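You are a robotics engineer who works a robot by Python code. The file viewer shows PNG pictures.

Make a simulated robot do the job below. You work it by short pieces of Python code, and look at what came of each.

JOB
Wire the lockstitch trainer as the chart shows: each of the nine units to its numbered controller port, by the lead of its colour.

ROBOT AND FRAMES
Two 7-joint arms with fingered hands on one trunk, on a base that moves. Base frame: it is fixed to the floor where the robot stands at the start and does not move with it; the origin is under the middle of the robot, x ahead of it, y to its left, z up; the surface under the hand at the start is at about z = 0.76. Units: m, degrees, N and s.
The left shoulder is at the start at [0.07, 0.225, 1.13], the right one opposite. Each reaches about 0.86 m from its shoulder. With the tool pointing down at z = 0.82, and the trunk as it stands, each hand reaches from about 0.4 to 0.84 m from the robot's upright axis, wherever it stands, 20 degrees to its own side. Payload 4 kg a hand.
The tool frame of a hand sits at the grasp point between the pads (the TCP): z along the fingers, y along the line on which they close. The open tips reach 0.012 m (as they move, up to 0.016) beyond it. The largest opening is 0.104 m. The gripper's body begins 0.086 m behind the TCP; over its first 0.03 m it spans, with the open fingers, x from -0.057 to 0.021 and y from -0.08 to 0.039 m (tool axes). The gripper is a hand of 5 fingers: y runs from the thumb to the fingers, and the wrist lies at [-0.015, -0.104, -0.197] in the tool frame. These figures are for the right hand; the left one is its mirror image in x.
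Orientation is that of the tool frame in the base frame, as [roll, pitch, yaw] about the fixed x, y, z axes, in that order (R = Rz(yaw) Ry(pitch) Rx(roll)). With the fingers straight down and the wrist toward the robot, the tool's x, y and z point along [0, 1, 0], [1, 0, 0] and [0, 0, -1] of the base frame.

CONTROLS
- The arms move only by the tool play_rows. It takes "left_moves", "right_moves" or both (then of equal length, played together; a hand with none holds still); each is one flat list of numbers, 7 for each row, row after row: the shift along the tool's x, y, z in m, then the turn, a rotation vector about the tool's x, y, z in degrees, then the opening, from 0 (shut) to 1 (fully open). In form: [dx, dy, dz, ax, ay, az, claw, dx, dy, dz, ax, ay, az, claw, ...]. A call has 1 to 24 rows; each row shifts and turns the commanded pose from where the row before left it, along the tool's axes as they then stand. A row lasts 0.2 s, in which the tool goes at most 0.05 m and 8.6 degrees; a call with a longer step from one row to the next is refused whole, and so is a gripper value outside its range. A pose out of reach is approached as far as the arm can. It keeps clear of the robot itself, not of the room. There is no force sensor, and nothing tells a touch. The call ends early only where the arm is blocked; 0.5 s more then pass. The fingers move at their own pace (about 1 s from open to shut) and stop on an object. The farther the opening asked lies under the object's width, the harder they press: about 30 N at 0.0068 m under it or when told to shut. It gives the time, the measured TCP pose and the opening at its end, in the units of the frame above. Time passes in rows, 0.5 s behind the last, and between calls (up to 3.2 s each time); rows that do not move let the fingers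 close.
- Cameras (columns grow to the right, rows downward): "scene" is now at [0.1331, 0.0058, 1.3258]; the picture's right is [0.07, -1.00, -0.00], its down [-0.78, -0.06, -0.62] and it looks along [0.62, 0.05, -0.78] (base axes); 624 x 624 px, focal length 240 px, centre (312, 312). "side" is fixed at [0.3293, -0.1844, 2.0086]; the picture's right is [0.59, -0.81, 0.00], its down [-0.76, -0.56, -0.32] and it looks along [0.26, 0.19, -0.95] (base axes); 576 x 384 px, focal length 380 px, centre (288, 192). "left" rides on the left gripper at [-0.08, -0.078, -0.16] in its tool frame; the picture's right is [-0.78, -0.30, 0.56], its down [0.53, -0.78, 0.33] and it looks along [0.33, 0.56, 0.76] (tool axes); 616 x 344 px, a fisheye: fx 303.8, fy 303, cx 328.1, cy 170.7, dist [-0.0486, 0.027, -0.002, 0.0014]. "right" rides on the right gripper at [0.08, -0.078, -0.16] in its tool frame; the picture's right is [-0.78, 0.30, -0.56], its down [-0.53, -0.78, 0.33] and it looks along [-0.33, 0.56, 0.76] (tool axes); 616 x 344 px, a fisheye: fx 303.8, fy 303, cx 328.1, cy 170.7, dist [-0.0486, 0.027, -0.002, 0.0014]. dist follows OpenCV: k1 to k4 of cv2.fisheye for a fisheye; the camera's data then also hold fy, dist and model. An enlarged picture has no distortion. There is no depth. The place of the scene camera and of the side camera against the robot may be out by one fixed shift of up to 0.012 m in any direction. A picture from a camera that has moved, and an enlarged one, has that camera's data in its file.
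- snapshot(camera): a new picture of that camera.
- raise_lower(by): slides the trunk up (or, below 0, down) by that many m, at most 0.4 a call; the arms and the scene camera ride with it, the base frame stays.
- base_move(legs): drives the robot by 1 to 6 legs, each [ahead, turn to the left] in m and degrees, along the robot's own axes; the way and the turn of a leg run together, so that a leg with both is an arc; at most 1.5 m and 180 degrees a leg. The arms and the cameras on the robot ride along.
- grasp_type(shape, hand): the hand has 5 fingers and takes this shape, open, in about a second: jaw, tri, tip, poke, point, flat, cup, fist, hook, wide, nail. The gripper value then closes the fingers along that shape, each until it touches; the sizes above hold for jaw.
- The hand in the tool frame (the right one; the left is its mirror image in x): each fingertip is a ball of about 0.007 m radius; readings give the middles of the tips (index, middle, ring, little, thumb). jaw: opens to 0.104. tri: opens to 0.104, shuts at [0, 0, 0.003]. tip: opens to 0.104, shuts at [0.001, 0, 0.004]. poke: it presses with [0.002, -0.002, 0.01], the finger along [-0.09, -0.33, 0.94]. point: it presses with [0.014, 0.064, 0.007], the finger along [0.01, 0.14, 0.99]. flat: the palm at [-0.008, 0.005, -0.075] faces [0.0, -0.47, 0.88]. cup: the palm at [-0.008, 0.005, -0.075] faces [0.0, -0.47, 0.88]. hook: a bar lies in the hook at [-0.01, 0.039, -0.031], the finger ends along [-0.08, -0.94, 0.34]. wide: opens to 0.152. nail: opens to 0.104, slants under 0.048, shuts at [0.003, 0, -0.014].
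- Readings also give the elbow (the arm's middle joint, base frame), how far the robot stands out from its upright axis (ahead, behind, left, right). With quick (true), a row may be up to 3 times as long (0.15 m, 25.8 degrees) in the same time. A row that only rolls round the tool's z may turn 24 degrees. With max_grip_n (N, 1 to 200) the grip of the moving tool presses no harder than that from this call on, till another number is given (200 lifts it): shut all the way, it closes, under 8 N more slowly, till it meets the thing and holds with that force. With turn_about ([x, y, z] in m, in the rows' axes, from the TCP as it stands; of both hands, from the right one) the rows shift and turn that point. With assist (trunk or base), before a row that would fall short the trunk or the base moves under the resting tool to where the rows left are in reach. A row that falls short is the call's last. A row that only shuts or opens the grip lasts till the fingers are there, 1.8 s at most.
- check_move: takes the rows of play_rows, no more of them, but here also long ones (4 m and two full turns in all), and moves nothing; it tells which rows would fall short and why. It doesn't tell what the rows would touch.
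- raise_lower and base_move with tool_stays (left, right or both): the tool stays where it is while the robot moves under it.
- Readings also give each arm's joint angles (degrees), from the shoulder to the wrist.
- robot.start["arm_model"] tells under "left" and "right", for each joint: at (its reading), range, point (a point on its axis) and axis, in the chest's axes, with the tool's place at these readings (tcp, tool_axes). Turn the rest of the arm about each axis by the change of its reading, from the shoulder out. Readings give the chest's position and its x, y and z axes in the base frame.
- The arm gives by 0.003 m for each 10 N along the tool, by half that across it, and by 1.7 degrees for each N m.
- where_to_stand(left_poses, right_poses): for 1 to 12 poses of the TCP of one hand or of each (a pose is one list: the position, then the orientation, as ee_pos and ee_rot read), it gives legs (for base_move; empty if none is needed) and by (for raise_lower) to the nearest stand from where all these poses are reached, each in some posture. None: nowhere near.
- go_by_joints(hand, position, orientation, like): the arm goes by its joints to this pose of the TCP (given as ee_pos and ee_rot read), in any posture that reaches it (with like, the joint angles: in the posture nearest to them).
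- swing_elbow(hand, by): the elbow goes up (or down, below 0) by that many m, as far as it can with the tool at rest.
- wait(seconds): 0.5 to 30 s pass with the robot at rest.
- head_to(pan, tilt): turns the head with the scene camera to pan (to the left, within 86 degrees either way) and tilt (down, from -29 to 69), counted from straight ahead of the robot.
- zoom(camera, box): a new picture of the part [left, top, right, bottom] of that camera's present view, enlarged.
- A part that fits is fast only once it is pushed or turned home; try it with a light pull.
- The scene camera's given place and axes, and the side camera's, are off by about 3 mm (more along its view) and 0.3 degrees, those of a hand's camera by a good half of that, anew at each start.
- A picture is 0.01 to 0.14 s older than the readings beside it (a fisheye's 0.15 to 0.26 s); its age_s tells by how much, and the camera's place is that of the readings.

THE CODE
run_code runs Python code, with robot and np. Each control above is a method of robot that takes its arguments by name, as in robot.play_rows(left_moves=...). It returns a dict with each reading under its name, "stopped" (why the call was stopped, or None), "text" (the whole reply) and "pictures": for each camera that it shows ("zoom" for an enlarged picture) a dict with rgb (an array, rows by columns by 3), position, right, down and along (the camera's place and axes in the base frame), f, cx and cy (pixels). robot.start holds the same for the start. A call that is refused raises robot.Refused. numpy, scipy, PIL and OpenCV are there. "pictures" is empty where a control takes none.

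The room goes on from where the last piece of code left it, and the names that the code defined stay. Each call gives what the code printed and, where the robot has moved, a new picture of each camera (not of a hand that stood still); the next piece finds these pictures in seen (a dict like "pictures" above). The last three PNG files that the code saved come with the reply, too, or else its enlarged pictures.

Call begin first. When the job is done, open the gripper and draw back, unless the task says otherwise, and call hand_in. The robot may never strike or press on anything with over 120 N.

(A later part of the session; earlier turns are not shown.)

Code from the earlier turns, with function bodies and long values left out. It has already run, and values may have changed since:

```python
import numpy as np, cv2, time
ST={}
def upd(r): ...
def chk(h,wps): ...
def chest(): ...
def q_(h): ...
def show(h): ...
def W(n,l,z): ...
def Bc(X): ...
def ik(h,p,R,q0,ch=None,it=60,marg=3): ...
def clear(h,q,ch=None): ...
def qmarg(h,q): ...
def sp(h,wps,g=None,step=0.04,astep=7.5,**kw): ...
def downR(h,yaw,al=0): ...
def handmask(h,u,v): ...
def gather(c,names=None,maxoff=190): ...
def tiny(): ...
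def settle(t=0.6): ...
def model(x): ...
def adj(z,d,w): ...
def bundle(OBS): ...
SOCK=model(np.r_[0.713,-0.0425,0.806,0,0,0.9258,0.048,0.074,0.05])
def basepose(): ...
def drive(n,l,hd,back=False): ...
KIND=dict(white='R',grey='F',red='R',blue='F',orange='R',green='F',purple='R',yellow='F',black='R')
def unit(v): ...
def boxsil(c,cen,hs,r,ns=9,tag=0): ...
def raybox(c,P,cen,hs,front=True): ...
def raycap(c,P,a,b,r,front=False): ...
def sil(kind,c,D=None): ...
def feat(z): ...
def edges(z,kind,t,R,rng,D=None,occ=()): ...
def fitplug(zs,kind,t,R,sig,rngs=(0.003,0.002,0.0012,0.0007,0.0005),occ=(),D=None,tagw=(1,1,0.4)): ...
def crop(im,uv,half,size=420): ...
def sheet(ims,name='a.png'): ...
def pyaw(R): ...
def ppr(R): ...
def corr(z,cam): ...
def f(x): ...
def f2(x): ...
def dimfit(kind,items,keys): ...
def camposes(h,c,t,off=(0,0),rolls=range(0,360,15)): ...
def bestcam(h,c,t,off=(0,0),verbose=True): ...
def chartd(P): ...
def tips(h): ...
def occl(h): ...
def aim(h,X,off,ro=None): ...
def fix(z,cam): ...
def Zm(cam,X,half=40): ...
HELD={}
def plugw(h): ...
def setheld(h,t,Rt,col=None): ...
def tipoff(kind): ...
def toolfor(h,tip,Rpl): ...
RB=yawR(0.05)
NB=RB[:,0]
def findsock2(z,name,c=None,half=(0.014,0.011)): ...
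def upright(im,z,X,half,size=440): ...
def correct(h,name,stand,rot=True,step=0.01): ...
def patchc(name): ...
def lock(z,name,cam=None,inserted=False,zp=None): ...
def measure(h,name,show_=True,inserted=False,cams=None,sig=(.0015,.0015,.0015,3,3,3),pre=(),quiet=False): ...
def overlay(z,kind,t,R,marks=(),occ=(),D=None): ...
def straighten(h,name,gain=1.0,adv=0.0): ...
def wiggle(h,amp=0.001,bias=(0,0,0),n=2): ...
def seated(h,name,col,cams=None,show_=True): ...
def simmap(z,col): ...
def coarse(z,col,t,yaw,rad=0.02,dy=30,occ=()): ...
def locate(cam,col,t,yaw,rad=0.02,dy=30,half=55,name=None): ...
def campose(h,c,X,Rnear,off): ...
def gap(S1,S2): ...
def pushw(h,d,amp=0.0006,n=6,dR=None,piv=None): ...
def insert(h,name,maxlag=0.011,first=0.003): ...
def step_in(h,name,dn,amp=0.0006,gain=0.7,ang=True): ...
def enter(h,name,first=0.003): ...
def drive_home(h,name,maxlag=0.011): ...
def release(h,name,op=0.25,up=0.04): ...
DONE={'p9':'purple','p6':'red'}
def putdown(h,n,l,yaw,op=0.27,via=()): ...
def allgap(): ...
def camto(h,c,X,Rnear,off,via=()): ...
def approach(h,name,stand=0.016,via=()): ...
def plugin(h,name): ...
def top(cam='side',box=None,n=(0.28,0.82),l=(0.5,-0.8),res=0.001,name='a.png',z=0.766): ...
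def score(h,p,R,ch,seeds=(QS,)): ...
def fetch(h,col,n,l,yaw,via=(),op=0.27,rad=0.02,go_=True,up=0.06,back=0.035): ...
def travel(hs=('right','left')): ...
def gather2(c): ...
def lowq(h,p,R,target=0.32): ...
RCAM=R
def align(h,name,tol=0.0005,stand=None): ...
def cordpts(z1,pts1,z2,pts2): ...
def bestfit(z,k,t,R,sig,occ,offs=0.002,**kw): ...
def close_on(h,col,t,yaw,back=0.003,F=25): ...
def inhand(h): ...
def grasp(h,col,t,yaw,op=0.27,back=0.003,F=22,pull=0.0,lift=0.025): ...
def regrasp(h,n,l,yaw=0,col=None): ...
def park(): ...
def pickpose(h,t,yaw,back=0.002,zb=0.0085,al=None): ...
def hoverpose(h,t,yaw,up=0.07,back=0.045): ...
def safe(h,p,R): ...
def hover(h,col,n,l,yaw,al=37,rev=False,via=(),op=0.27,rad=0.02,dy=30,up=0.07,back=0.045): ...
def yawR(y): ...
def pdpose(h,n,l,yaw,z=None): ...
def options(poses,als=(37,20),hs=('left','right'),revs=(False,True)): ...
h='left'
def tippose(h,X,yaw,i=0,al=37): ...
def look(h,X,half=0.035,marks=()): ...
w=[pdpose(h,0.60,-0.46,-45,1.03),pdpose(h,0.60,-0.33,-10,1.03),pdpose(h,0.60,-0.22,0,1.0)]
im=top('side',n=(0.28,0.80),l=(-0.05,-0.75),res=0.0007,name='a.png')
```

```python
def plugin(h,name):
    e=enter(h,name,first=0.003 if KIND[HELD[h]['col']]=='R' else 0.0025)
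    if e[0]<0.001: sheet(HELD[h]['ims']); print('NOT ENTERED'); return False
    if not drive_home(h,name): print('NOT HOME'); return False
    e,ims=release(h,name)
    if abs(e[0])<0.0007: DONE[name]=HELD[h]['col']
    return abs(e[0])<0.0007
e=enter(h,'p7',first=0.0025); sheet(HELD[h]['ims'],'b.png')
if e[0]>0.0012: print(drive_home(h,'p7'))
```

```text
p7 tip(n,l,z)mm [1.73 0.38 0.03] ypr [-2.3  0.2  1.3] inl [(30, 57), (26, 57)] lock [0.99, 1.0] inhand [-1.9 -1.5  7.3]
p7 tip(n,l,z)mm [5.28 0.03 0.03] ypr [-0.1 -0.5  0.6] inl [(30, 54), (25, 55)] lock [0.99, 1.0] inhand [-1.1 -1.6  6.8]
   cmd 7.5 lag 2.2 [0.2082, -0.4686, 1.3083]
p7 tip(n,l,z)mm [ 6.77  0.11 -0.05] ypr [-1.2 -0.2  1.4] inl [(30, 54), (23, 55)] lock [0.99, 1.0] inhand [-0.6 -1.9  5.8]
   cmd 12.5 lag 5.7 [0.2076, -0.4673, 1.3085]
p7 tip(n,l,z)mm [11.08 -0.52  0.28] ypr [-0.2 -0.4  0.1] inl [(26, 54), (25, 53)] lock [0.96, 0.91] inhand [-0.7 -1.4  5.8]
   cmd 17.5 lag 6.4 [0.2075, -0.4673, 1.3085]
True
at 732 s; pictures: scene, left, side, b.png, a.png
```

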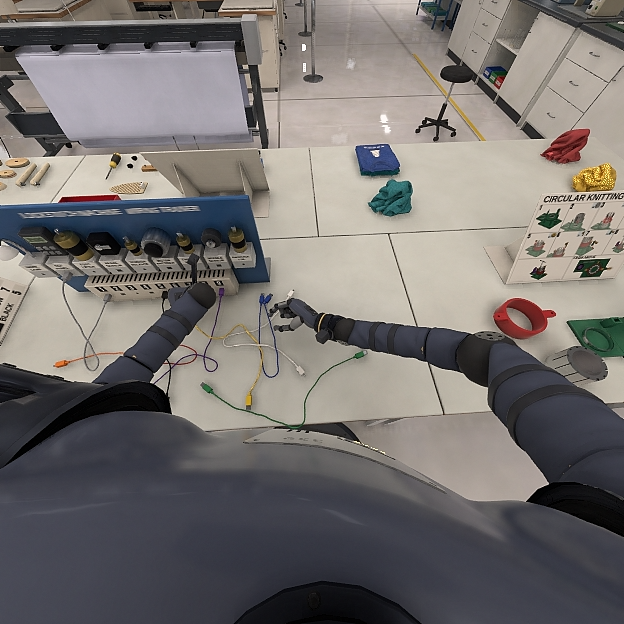

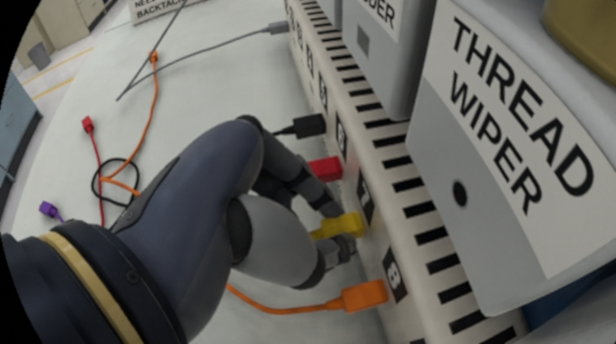

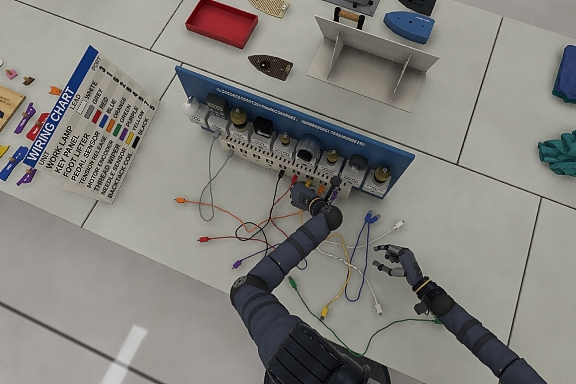

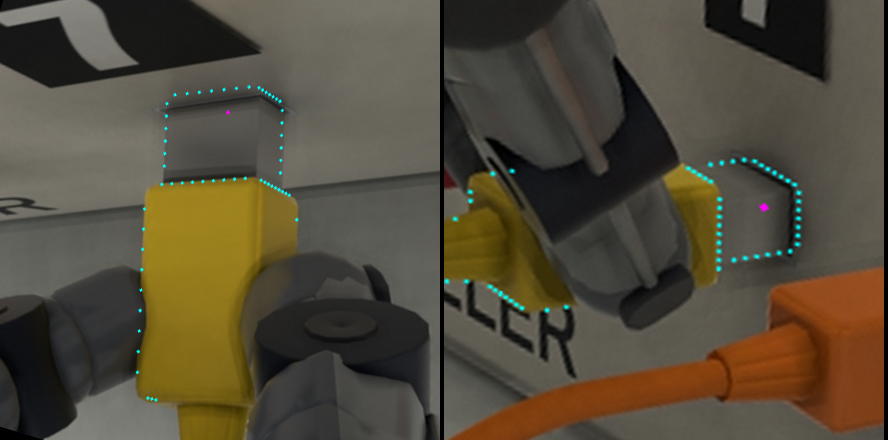

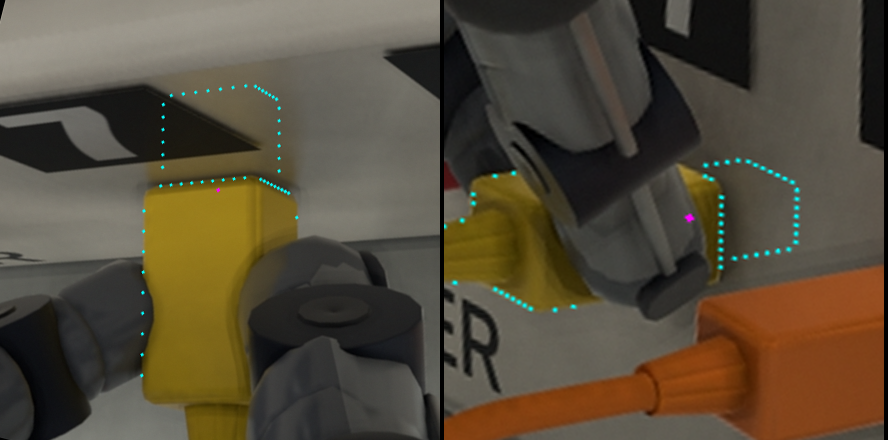

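```python
e,ims=release(h,'p7')
if abs(e[0])<0.0007: DONE['p7']='yellow'
park(); print(DONE)
t,y,im,good=hover(h,'green',0.463,-0.68,-70,al=37,rad=0.015,via=[(W(0.56,-0.2,0.88),downR(h,-10,37)),(W(0.52,-0.45,0.87),downR(h,-50,37))]); print(good); show(h)
sheet(ims+[im])
```

```text
spring [ 2.7 -1.3  0.3]
SEATED? p7 yellow front(n,l,z)mm [-0.2  -0.36  0.42] [ 0.5 -0.4 -0.9] [(46, 79), (49, 74)] [1.0, 1.0]
{'p9': 'purple', 'p6': 'red', 'p8': 'orange', 'p1': 'grey', 'u2': 'grey', 'p5': 'black', 'p7': 'yellow'}
locate green score 0.9 [ 0.4584 -0.6783  0.7683] [-72.3   0.    0.3] [(70, 78)]
True
left pos [0.5819, -0.5136, 0.8404] rot [179.8, 36.8, 123.3] w 0.0297 q [-4.4, 13.0, -58.8, 108.3, -41.1, -69.0, 115.2] elb [0.2791, -0.1866, 0.9805] chest [0.209, -0.4682, 1.307]
at 744 s; pictures: scene, right, left, side, a.png
```

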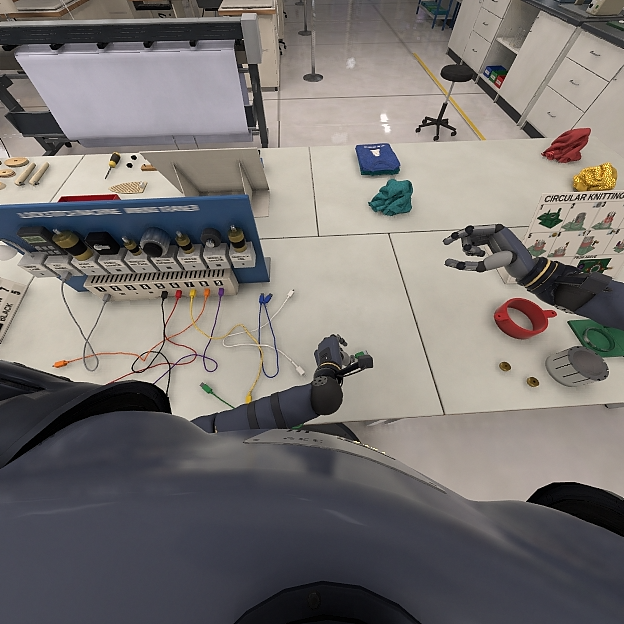

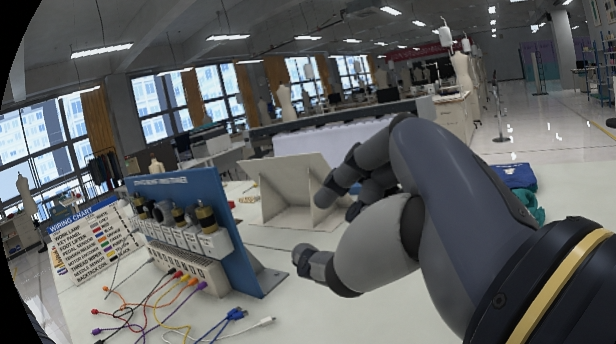

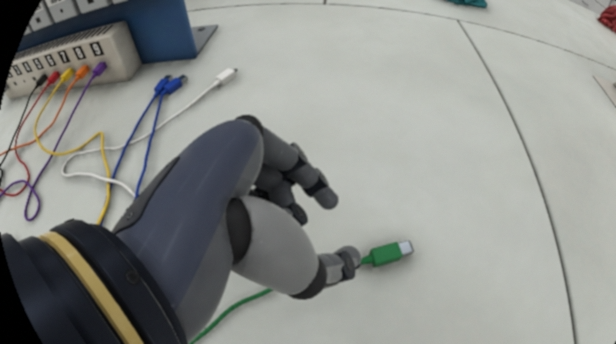

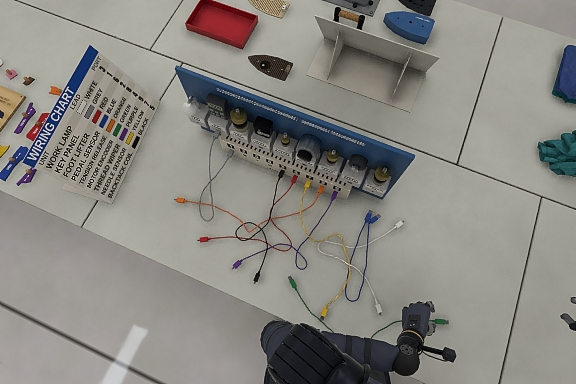

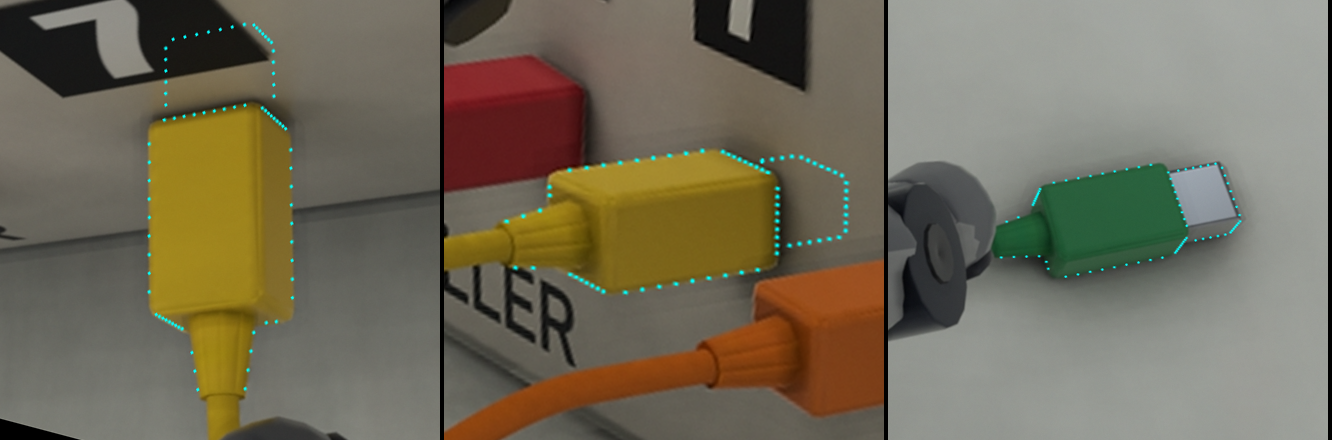

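```python
ok,im2=grasp(h,'green',t,y,op=0.25,back=0.003); print(ok); sheet([im2],'b.png')
assert ok
sp(h,[pdpose(h,0.49,-0.64,-70,0.84),pdpose(h,0.50,-0.58,-65,0.90)],step=0.025)
upd(robot.raise_lower(by=0.17)); show(h)
w=[pdpose(h,0.54,-0.42,-40,1.07),pdpose(h,0.59,-0.22,-5,1.08),pdpose(h,0.60,-0.02,0,1.04)]
for p,R in w:
    q,ok=ik(h,p,R,q_(h)); print(ok,np.round(q),np.round(clear(h,q),3))
print(chk(h,w)[:100]); settle()
```

```text
refit [-1.4 -0.9 -0. ] [-71.5  -0.2  -0. ] [(55, 62)]
 held w 0.0081 inhand [-1.2 -1.2  8.4] [-73.9   0.   -0.2] [(38, 56)]
  w1 0.009 [-0.0014, 0.0105, 0.0036] [0.0001, -0.0126, 0.0026]
True
left pos [0.6151, -0.448, 1.043] rot [-179.8, 37.0, 130.2] w 0.0081 q [-3.4, 18.1, -51.0, 122.4, -33.5, -78.3, 109.1] elb [0.2859, -0.1567, 1.1252] chest [0.2088, -0.4682, 1.4442]
True [-12.  28. -34. 135. -32. -90. 119.] [0.692 0.174 0.318]
True [ -16.   35.   -8.  130.  -20. -101.  132.] [0.666 0.149 0.328]
True [-50.  71.  10. 112.   5. -71. 167.] [0.545 0.131 0.288]
every row is in reach
left fingertips at the last pose, as now bent (base frame): [[0.58, 0.129, 1.0
at 757 s; pictures: scene, right, left, side, b.png
```

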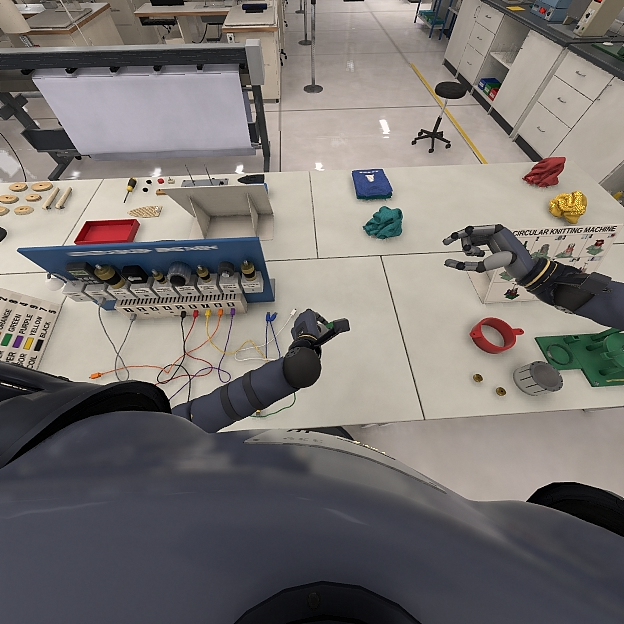

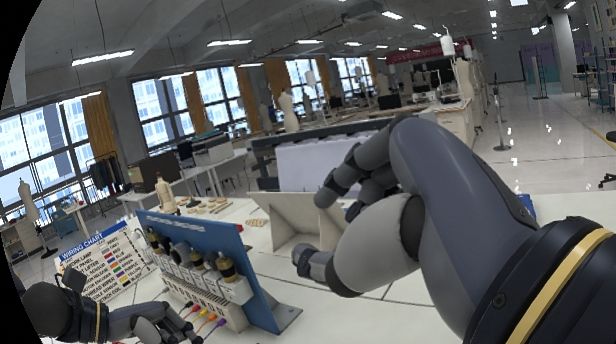

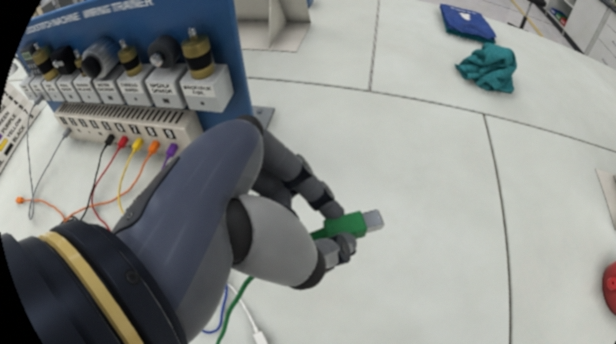

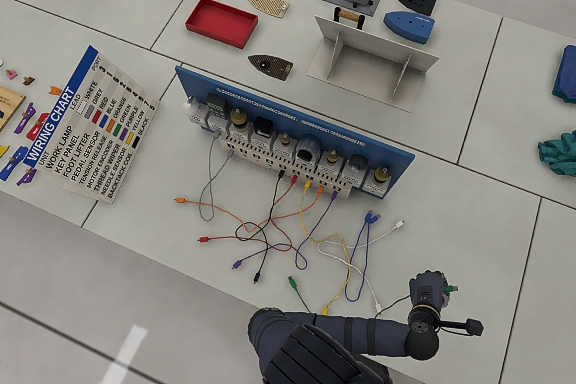

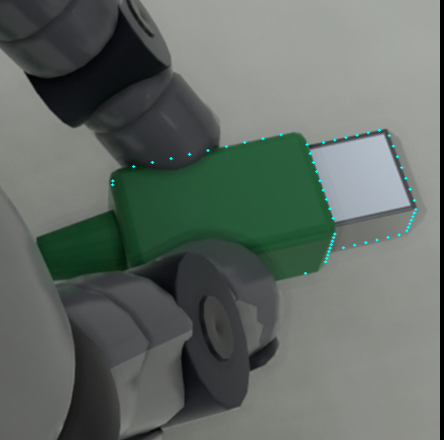

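```python
w=[pdpose(h,0.55,-0.42,-40,1.055),pdpose(h,0.60,-0.22,-5,1.06),pdpose(h,0.61,-0.02,0,1.02)]
sp(h,w,step=0.025)
upd(robot.raise_lower(by=1.308-ST['chest position'][2])); settle(); show(h)
im=inhand(h); sheet([im],'b.png')
im=top('side',n=(0.28,0.80),l=(0.15,-0.65),res=0.0008,name='a.png')
```

```text
left pos [0.5893, 0.1216, 0.8906] rot [-179.5, 37.0, -164.3] w 0.0081 q [-32.5, 41.3, 18.0, 108.1, -5.5, -68.7, 133.3] elb [0.1863, -0.019, 1.0929] chest [0.2089, -0.4684, 1.3093]
 held w 0.0081 inhand [-1.4 -1.4  8.1] [ 0.1  0.8 -1.1] [(37, 58)]
at 766 s; pictures: scene, right, left, side, b.png, a.png
```

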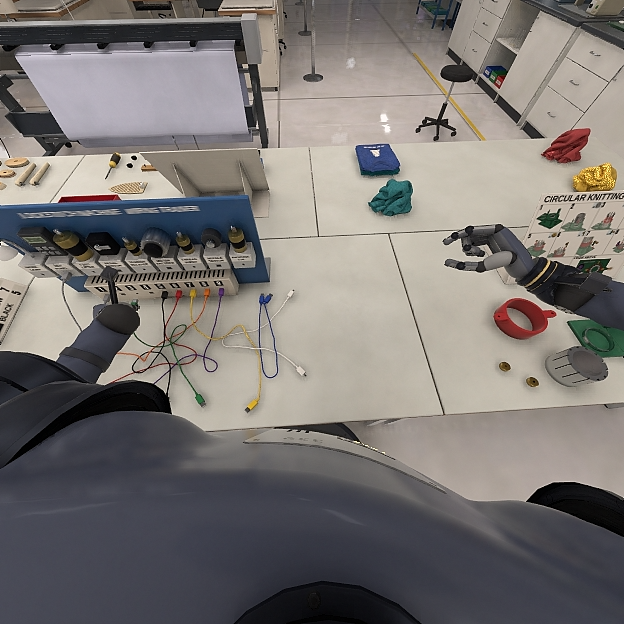

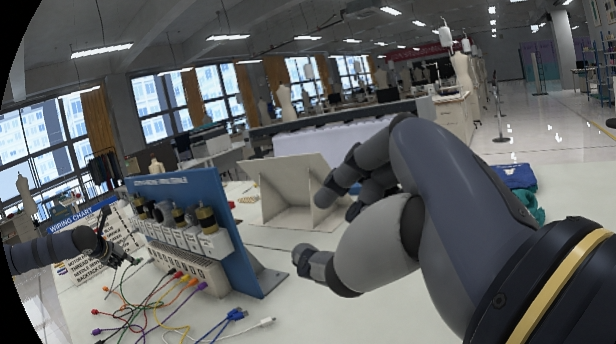

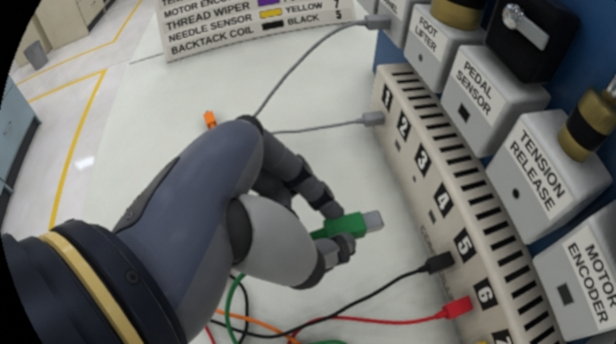

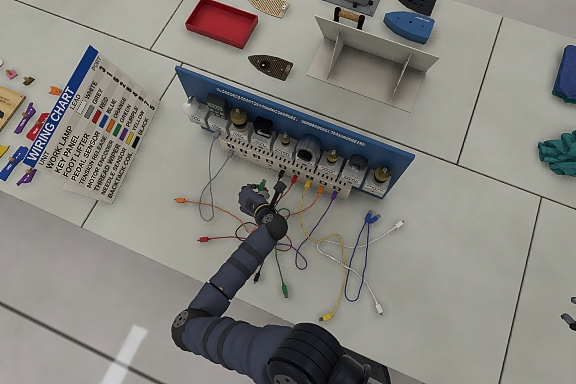

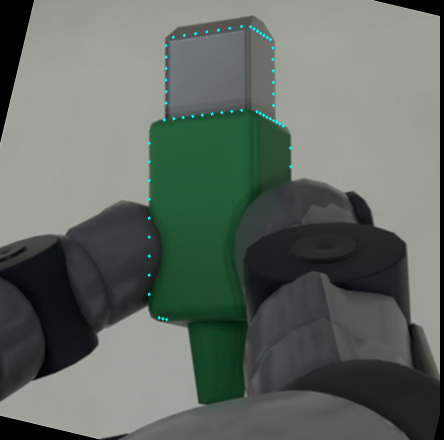

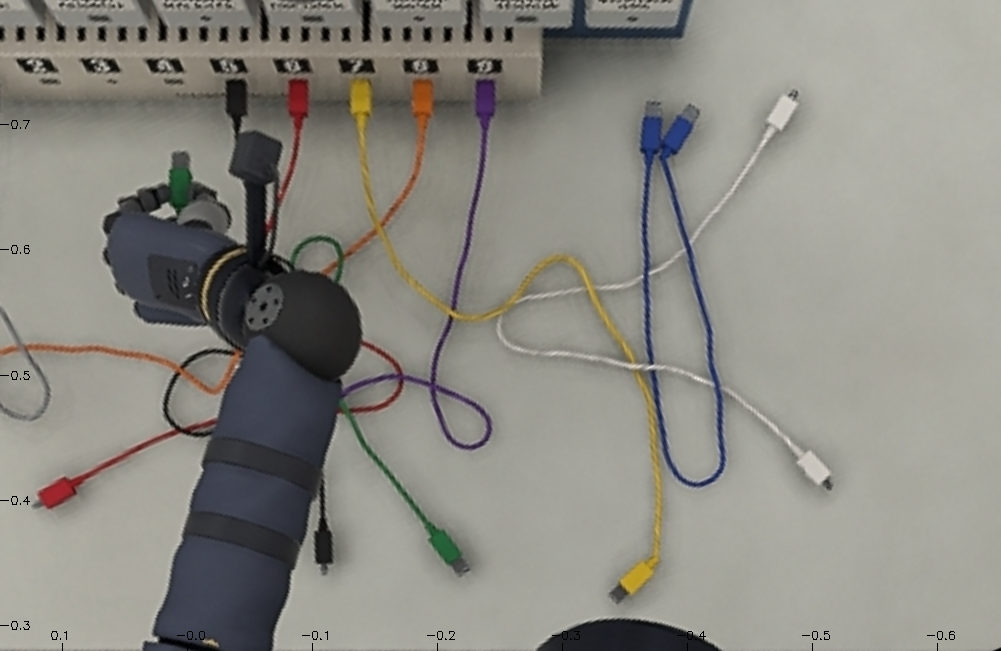

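```python
approach(h,'p4',0.018)
camto('right',(0.45,-0.42,0.96),SOCK['p4'],RCAM,(-60,-30),via=[W(0,-0.15,0.12)])
print(align(h,'p4',tol=0.0005))
```

```text
left pos [0.6479, 0.1559, 0.8131] rot [178.8, 36.7, -165.5] w 0.0081 q [-13.4, 39.6, 6.1, 82.1, -11.5, -57.2, 133.7] elb [0.2602, -0.0328, 1.0558] chest [0.209, -0.4681, 1.3087]
 cam gap 0.143 [0.799 0.101 0.08 ] True
 now 0.145 [0.799 0.097 0.079]
p4 tip(n,l,z)mm [-17.64   0.36   0.84] ypr [-0.4  0.5  0.9] inl [(31, 58), (52, 62)] lock [0.99, 0.99] inhand [-1.1 -1.   8.6]
p4 tip(n,l,z)mm [-7.96  0.56 -0.12] ypr [-0.4  0.7  0.7] inl [(30, 58), (39, 59)] lock [0.97, 0.95] inhand [-1.2 -1.2  8.4]
True
at 774 s; pictures: scene, right, left, side, a.png
```

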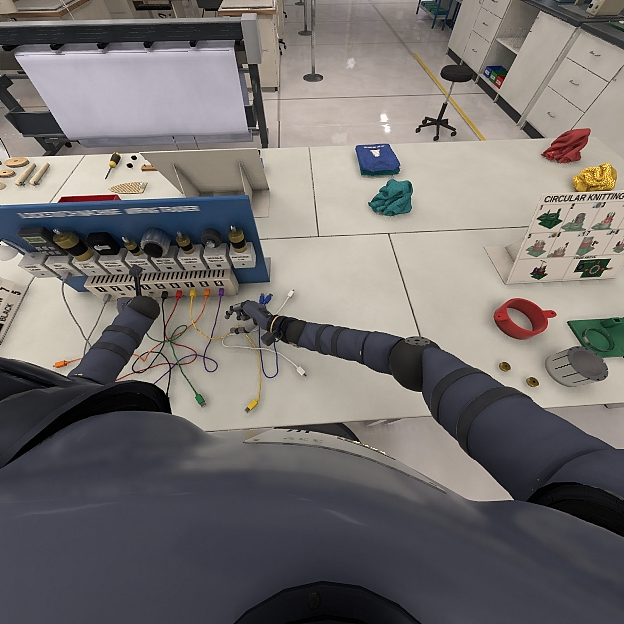

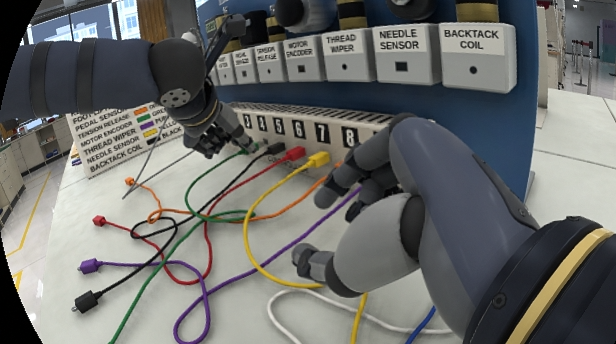

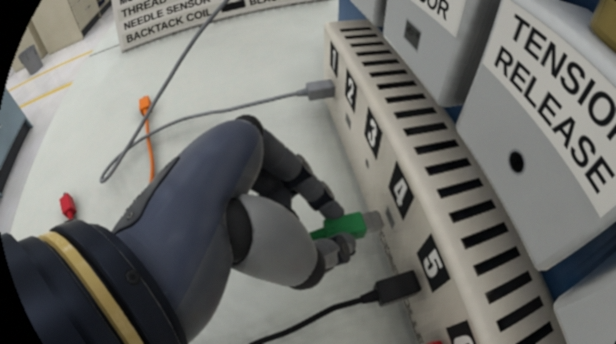

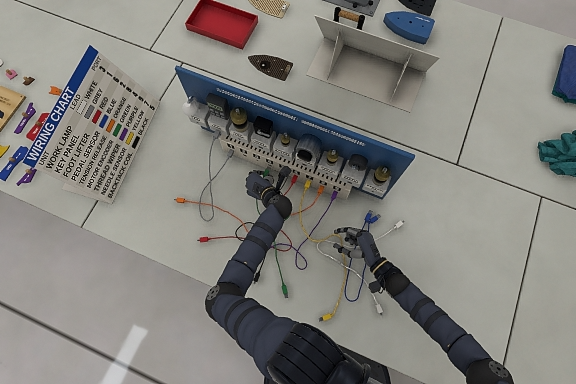

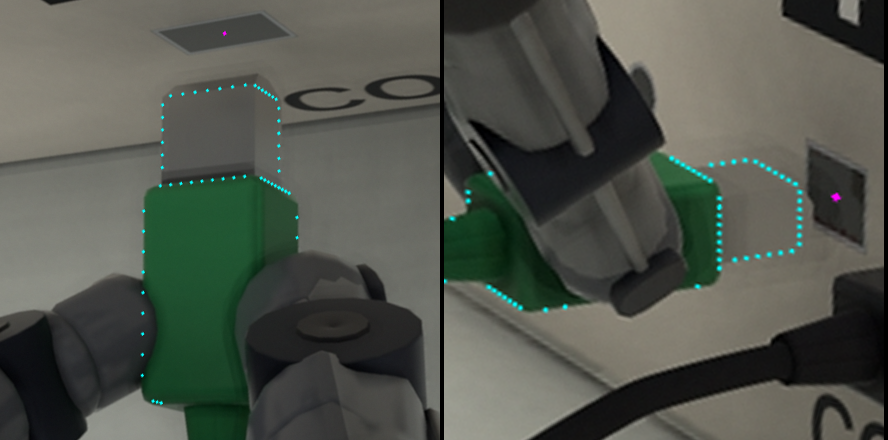

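```python
print(plugin(h,'p4'),DONE)
```

```text
p4 tip(n,l,z)mm [ 1.44 -0.02  0.21] ypr [-0.5  1.6  0.8] inl [(39, 58), (44, 58)] lock [0.99, 1.0] inhand [-1.4 -1.5  7.3]
p4 tip(n,l,z)mm [ 5.25 -0.08  0.46] ypr [-0.6 -0.4  0.6] inl [(32, 54), (35, 61)] lock [0.99, 0.99] inhand [-0.9 -1.3  7.8]
   cmd 7.5 lag 2.3 [0.2089, -0.4676, 1.3084]
p4 tip(n,l,z)mm [ 6.21 -0.06  0.44] ypr [-3.3 -0.6  1.4] inl [(34, 59), (36, 60)] lock [0.99, 1.0] inhand [ 0.1 -1.1  7.3]
   cmd 12.5 lag 6.3 [0.2082, -0.4687, 1.3083]
p4 tip(n,l,z)mm [11.3  -0.37  0.52] ypr [-0.3  0.5  0. ] inl [(27, 57), (31, 55)] lock [0.96, 0.91] inhand [-0.4 -1.2  6.9]
   cmd 17.2 lag 5.9 [0.2082, -0.4687, 1.3082]
 spring [ 1.6 -1.3 -2. ]
SEATED? p4 green front(n,l,z)mm [ 0.02 -0.38  0.34] [-0.3  0.5 -0.4] [(53, 79), (50, 74)] [0.99, 0.99]
True {'p9': 'purple', 'p6': 'red', 'p8': 'orange', 'p1': 'grey', 'u2': 'grey', 'p5': 'black', 'p7': 'yellow', 'p4': 'green'}
at 787 s; pictures: scene, left, side, a.png
```

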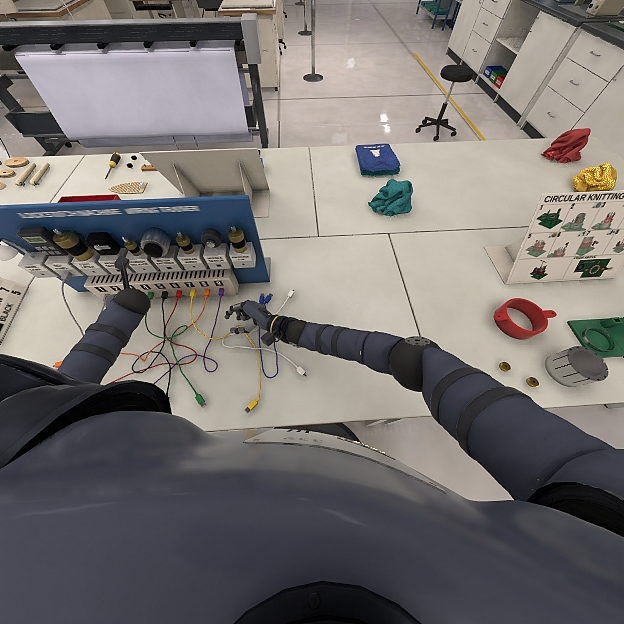

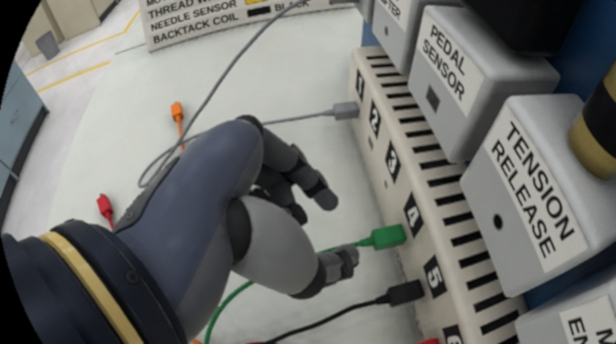

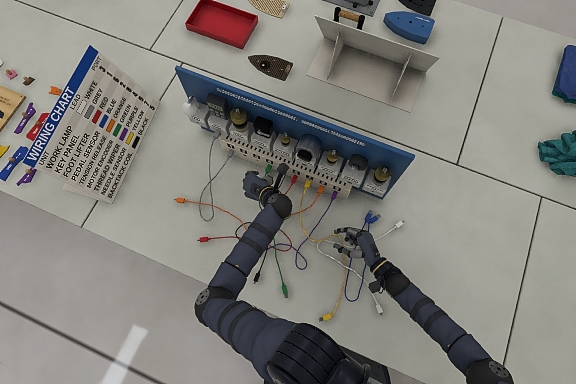

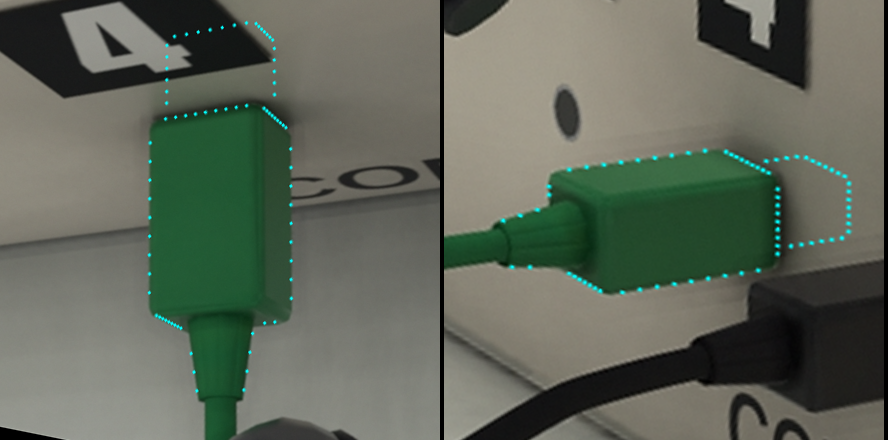

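```python
park()
options([(0.365,-0.2,-145)],als=(37,),hs=('left',),revs=(False,))
t,y,im,good=hover(h,'green',0.362,-0.198,-145,al=37,rad=0.015,via=[(W(0.58,0.0,0.87),downR(h,0,37)),(W(0.48,-0.15,0.87),downR(h,-70,37))]); print(good); show(h)
```

```text
left fwd 37  62 b0.25 [9, 77, -82, 82, -5, 44, 75]
locate green score 0.88 [ 0.3582 -0.2003  0.7683] [-142.    -0.4   -0. ] [(67, 78)]
True
left pos [0.43, -0.0736, 0.8413] rot [-179.7, 37.1, 48.3] w 0.0303 q [-41.6, 51.2, 17.8, 87.7, 112.2, -74.3, -62.2] elb [0.1821, 0.017, 1.1444] chest [0.2101, -0.4683, 1.3094]
at 797 s; pictures: scene, right, left, side, a.png
```

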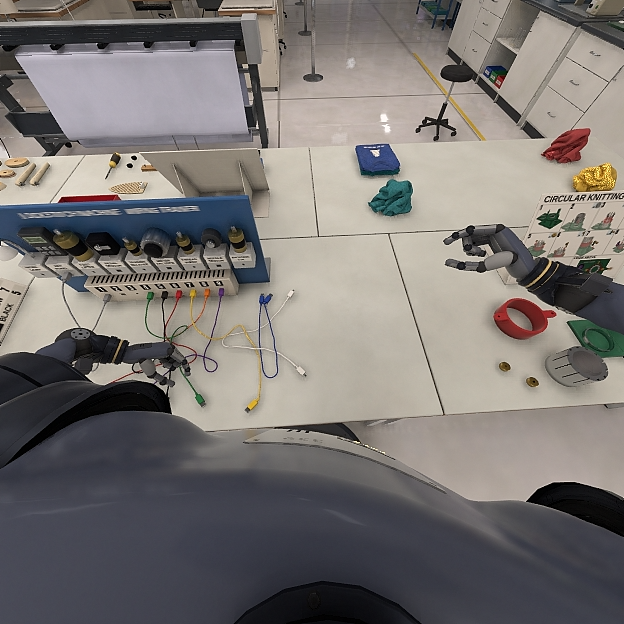

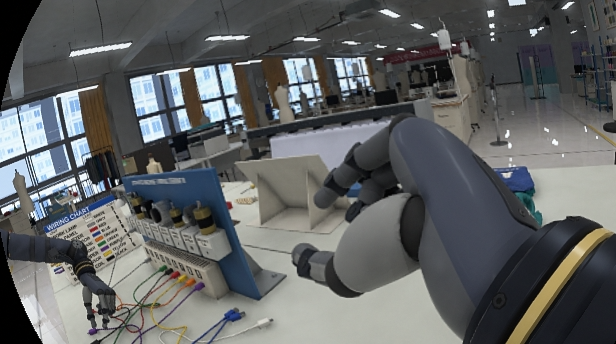

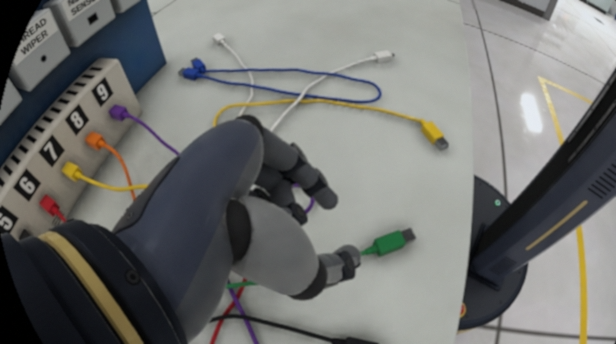

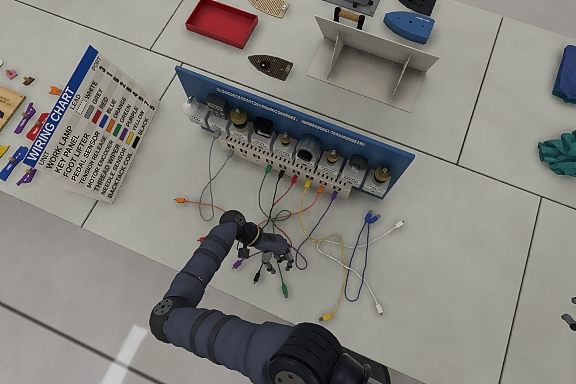

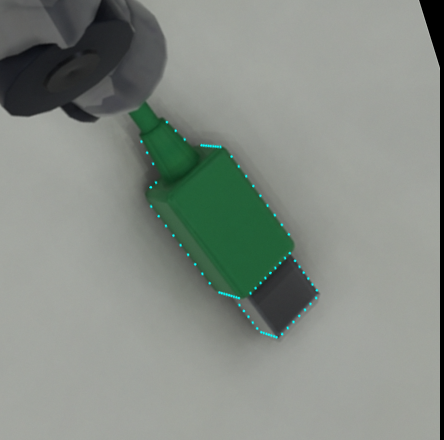

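```python
ok,im2=grasp(h,'green',t,y,op=0.25,back=0.003); print(ok); sheet([im2],'b.png')
assert ok
sp(h,[pdpose(h,0.39,-0.21,-130,0.83),pdpose(h,0.48,-0.19,-70,0.87),pdpose(h,0.58,-0.125,0,0.90)],step=0.025); settle(); show(h)
im=inhand(h); sheet([im2,im],'b.png')
for dz in (0,0.05,0.1):
    c,C=chest(); p,R=toolfor(h,SOCK['u6']+0.011*NB,RB); q,ok=ik(h,p,R,q_(h),ch=(c+[0,0,dz],C)); print(dz,ok,np.round(q),qmarg(h,q),np.round(clear(h,q,(c+[0,0,dz],C)),3))
```

```text
refit [-0.6 -0.1  0.1] [-142.    -0.3   -0.4] [(52, 58)]
 held w 0.008 inhand [-2.1 -2.3  6.9] [-143.1   -0.8   -0.5] [(46, 57)]
  w1 0.0092 [-0.0014, 0.0118, 0.0045] [-0.0009, -0.0145, 0.0027]
True
left pos [0.5866, 0.01, 0.9044] rot [179.3, 37.3, -166.1] w 0.0069 q [-15.2, -5.9, 30.9, 121.8, -28.7, -65.3, 91.9] elb [0.2169, -0.2671, 0.9859] chest [0.2089, -0.4689, 1.3084]
 held w 0.0069 inhand [-3.  -2.4  6.8] [ 0.2 -0.6 -1.2] [(41, 55)]
0 True [  4.   3.  28. 106. -32. -70.  91.] 26.17724650462829 [0.581 0.03  0.157]
0.05 True [  3.   2.  29.  98. -35. -62.  96.] 24.77681704604252 [0.581 0.03  0.171]
0.1 True [  3.   1.  30.  90. -38. -54. 102.] 23.95194226858354 [0.581 0.03  0.171]
at 810 s; pictures: scene, left, side, b.png
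```

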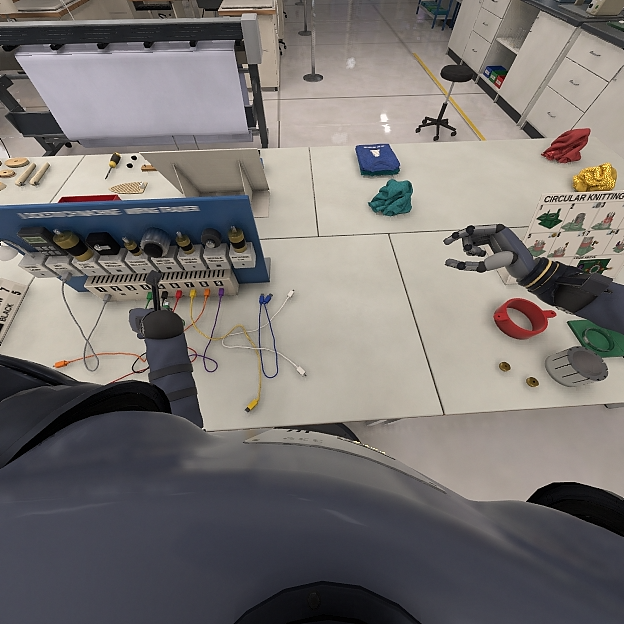

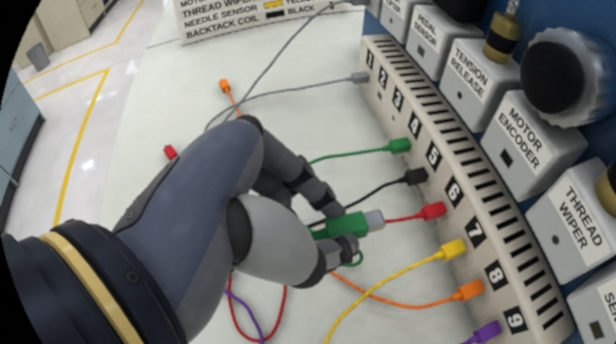

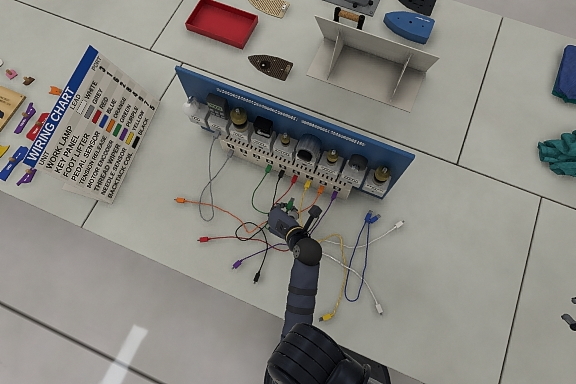

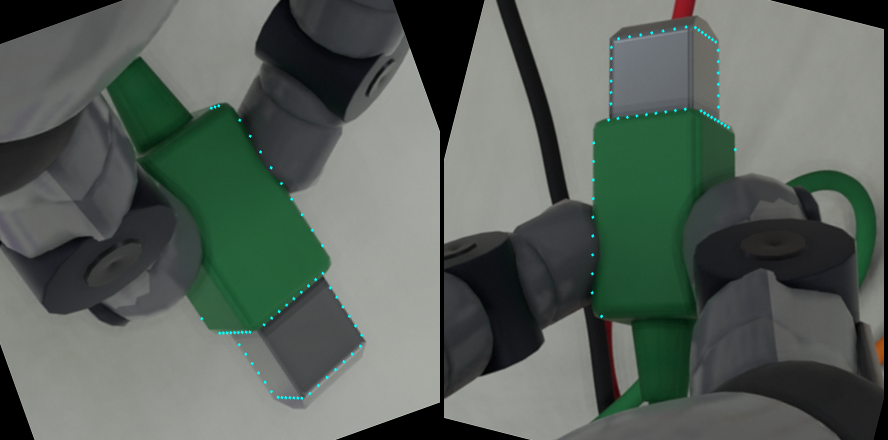

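```python
approach(h,'u6',0.018)
camto('right',(0.45,-0.55,1.0),SOCK['u6'],RCAM,(-60,-30),via=[W(0,-0.12,0.10)])
print(align(h,'u6',tol=0.0005))
```

```text
left pos [0.6742, 0.0417, 0.9299] rot [178.1, 38.0, -167.1] w 0.0069 q [-5.9, 13.5, 20.4, 110.9, -25.5, -76.3, 102.9] elb [0.2799, -0.1606, 0.9897] chest [0.2093, -0.4672, 1.309]
 cam gap 0.172 [0.926 0.118 0.126] True
 now 0.17 [0.926 0.118 0.129]
u6 tip(n,l,z)mm [-16.35   3.31   0.38] ypr [-0.9  2.8 -0.8] inl [(35, 55), (41, 60)] lock [0.99, 0.99] inhand [-2.7 -1.6  8.4]
u6 tip(n,l,z)mm [-6.11  0.54  0.58] ypr [ 1.9  0.4 -1.3] inl [(36, 54), (30, 58)] lock [0.94, 0.79] inhand [-2.9 -1.2  9. ]
u6 tip(n,l,z)mm [-7.76 -1.34 -0.06] ypr [ 0.1 -0.1 -0.6] inl [(37, 54), (35, 58)] lock [0.88, 0.88] inhand [-3.  -1.4  8.7]
u6 tip(n,l,z)mm [-7.32  0.3  -1.06] ypr [-0.  -0.3  1.2] inl [(37, 54), (32, 57)] lock [0.87, 0.94] inhand [-2.8 -1.7  8.6]
u6 tip(n,l,z)mm [-7.43  0.02 -0.34] ypr [-0.1 -0.   0.3] inl [(35, 55), (36, 58)] lock [0.97, 0.91] inhand [-2.5 -1.3  9.6]
True
at 821 s; pictures: scene, right, left, side, a.png
```

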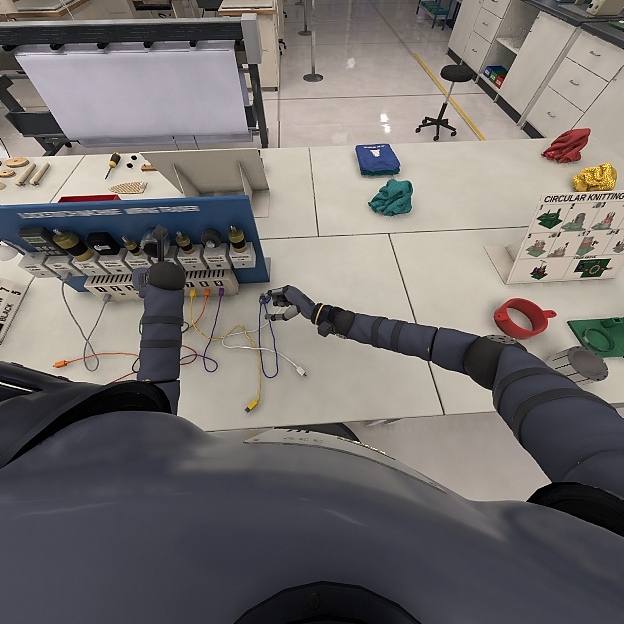

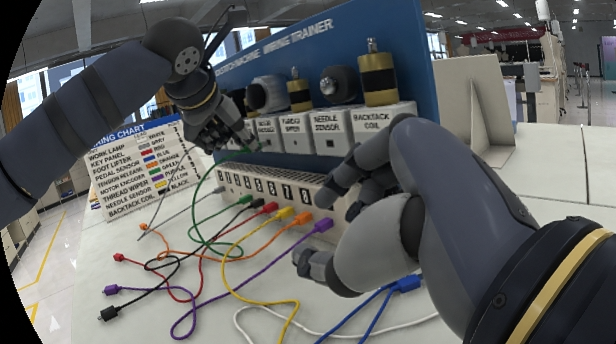

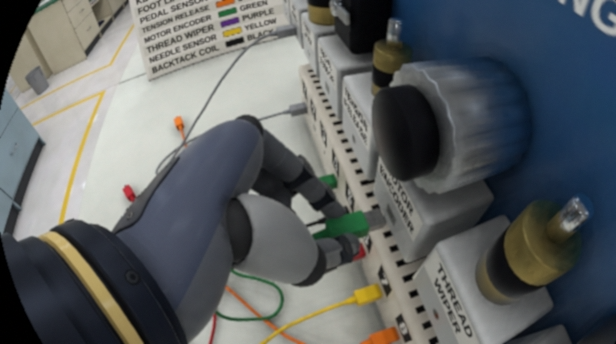

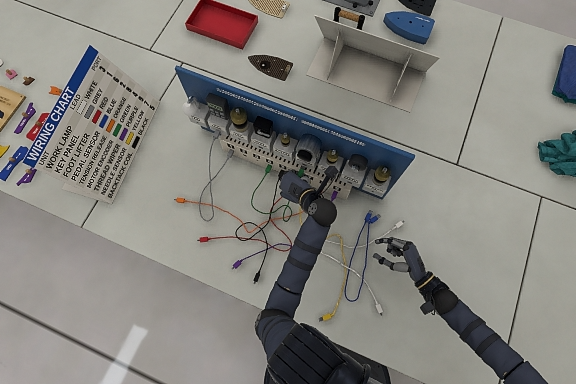

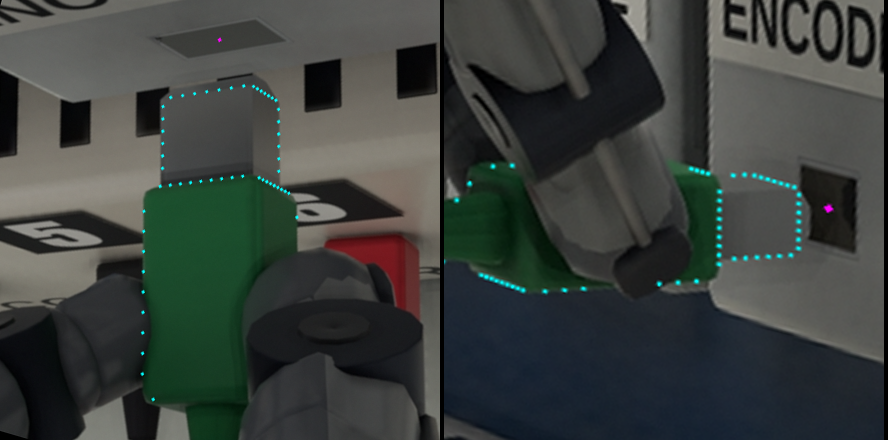

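```python
print(plugin(h,'u6'),DONE)
```

```text
u6 tip(n,l,z)mm [ 1.22 -0.21  0.22] ypr [-0.7 -1.7  1.3] inl [(32, 54), (39, 58)] lock [0.87, 0.98] inhand [-2.4 -1.7  7.8]
u6 tip(n,l,z)mm [ 4.72 -0.08  0.3 ] ypr [-1.2  0.3 -0.9] inl [(33, 54), (30, 56)] lock [0.82, 0.97] inhand [-1.6 -1.6  7.2]
   cmd 7.5 lag 2.8 [0.2092, -0.468, 1.3082]
u6 tip(n,l,z)mm [6.25 0.04 0.16] ypr [-1.3  0.3 -0.6] inl [(39, 57), (27, 54)] lock [0.8, 0.92] inhand [-0.8 -1.4  7.1]
   cmd 12.5 lag 6.2 [0.2088, -0.4685, 1.3083]
u6 tip(n,l,z)mm [10.78  0.05  0.1 ] ypr [-1.1  0.1  1. ] inl [(24, 54), (33, 56)] lock [0.76, 0.81] inhand [-0.9 -1.5  7.1]
   cmd 17.3 lag 6.5 [0.2087, -0.4687, 1.3083]
NOLOCK left 0.7032604217529297
NOLOCK right 0.7451871633529663
u6 tip(n,l,z)mm [11.68 -1.88 -0.8 ] ypr [-0.4  0.3 -0.6] inl [(26, 54), (14, 53)] lock [0.7, 0.75] inhand [-0.4 -1.9  5.9]
   cmd 21.8 lag 10.1 [0.2057, -0.4686, 1.3077]
 spring [ 1.4 -1.5 -1.8]
SEATED? u6 green front(n,l,z)mm [ 0.12 -0.11  0.04] [-0.2  0.8  0.4] [(52, 79), (50, 73)] [0.92, 0.99]
True {'p9': 'purple', 'p6': 'red', 'p8': 'orange', 'p1': 'grey', 'u2': 'grey', 'p5': 'black', 'p7': 'yellow', 'p4': 'green', 'u6': 'green'}
at 837 s; pictures: scene, left, side, a.png
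```

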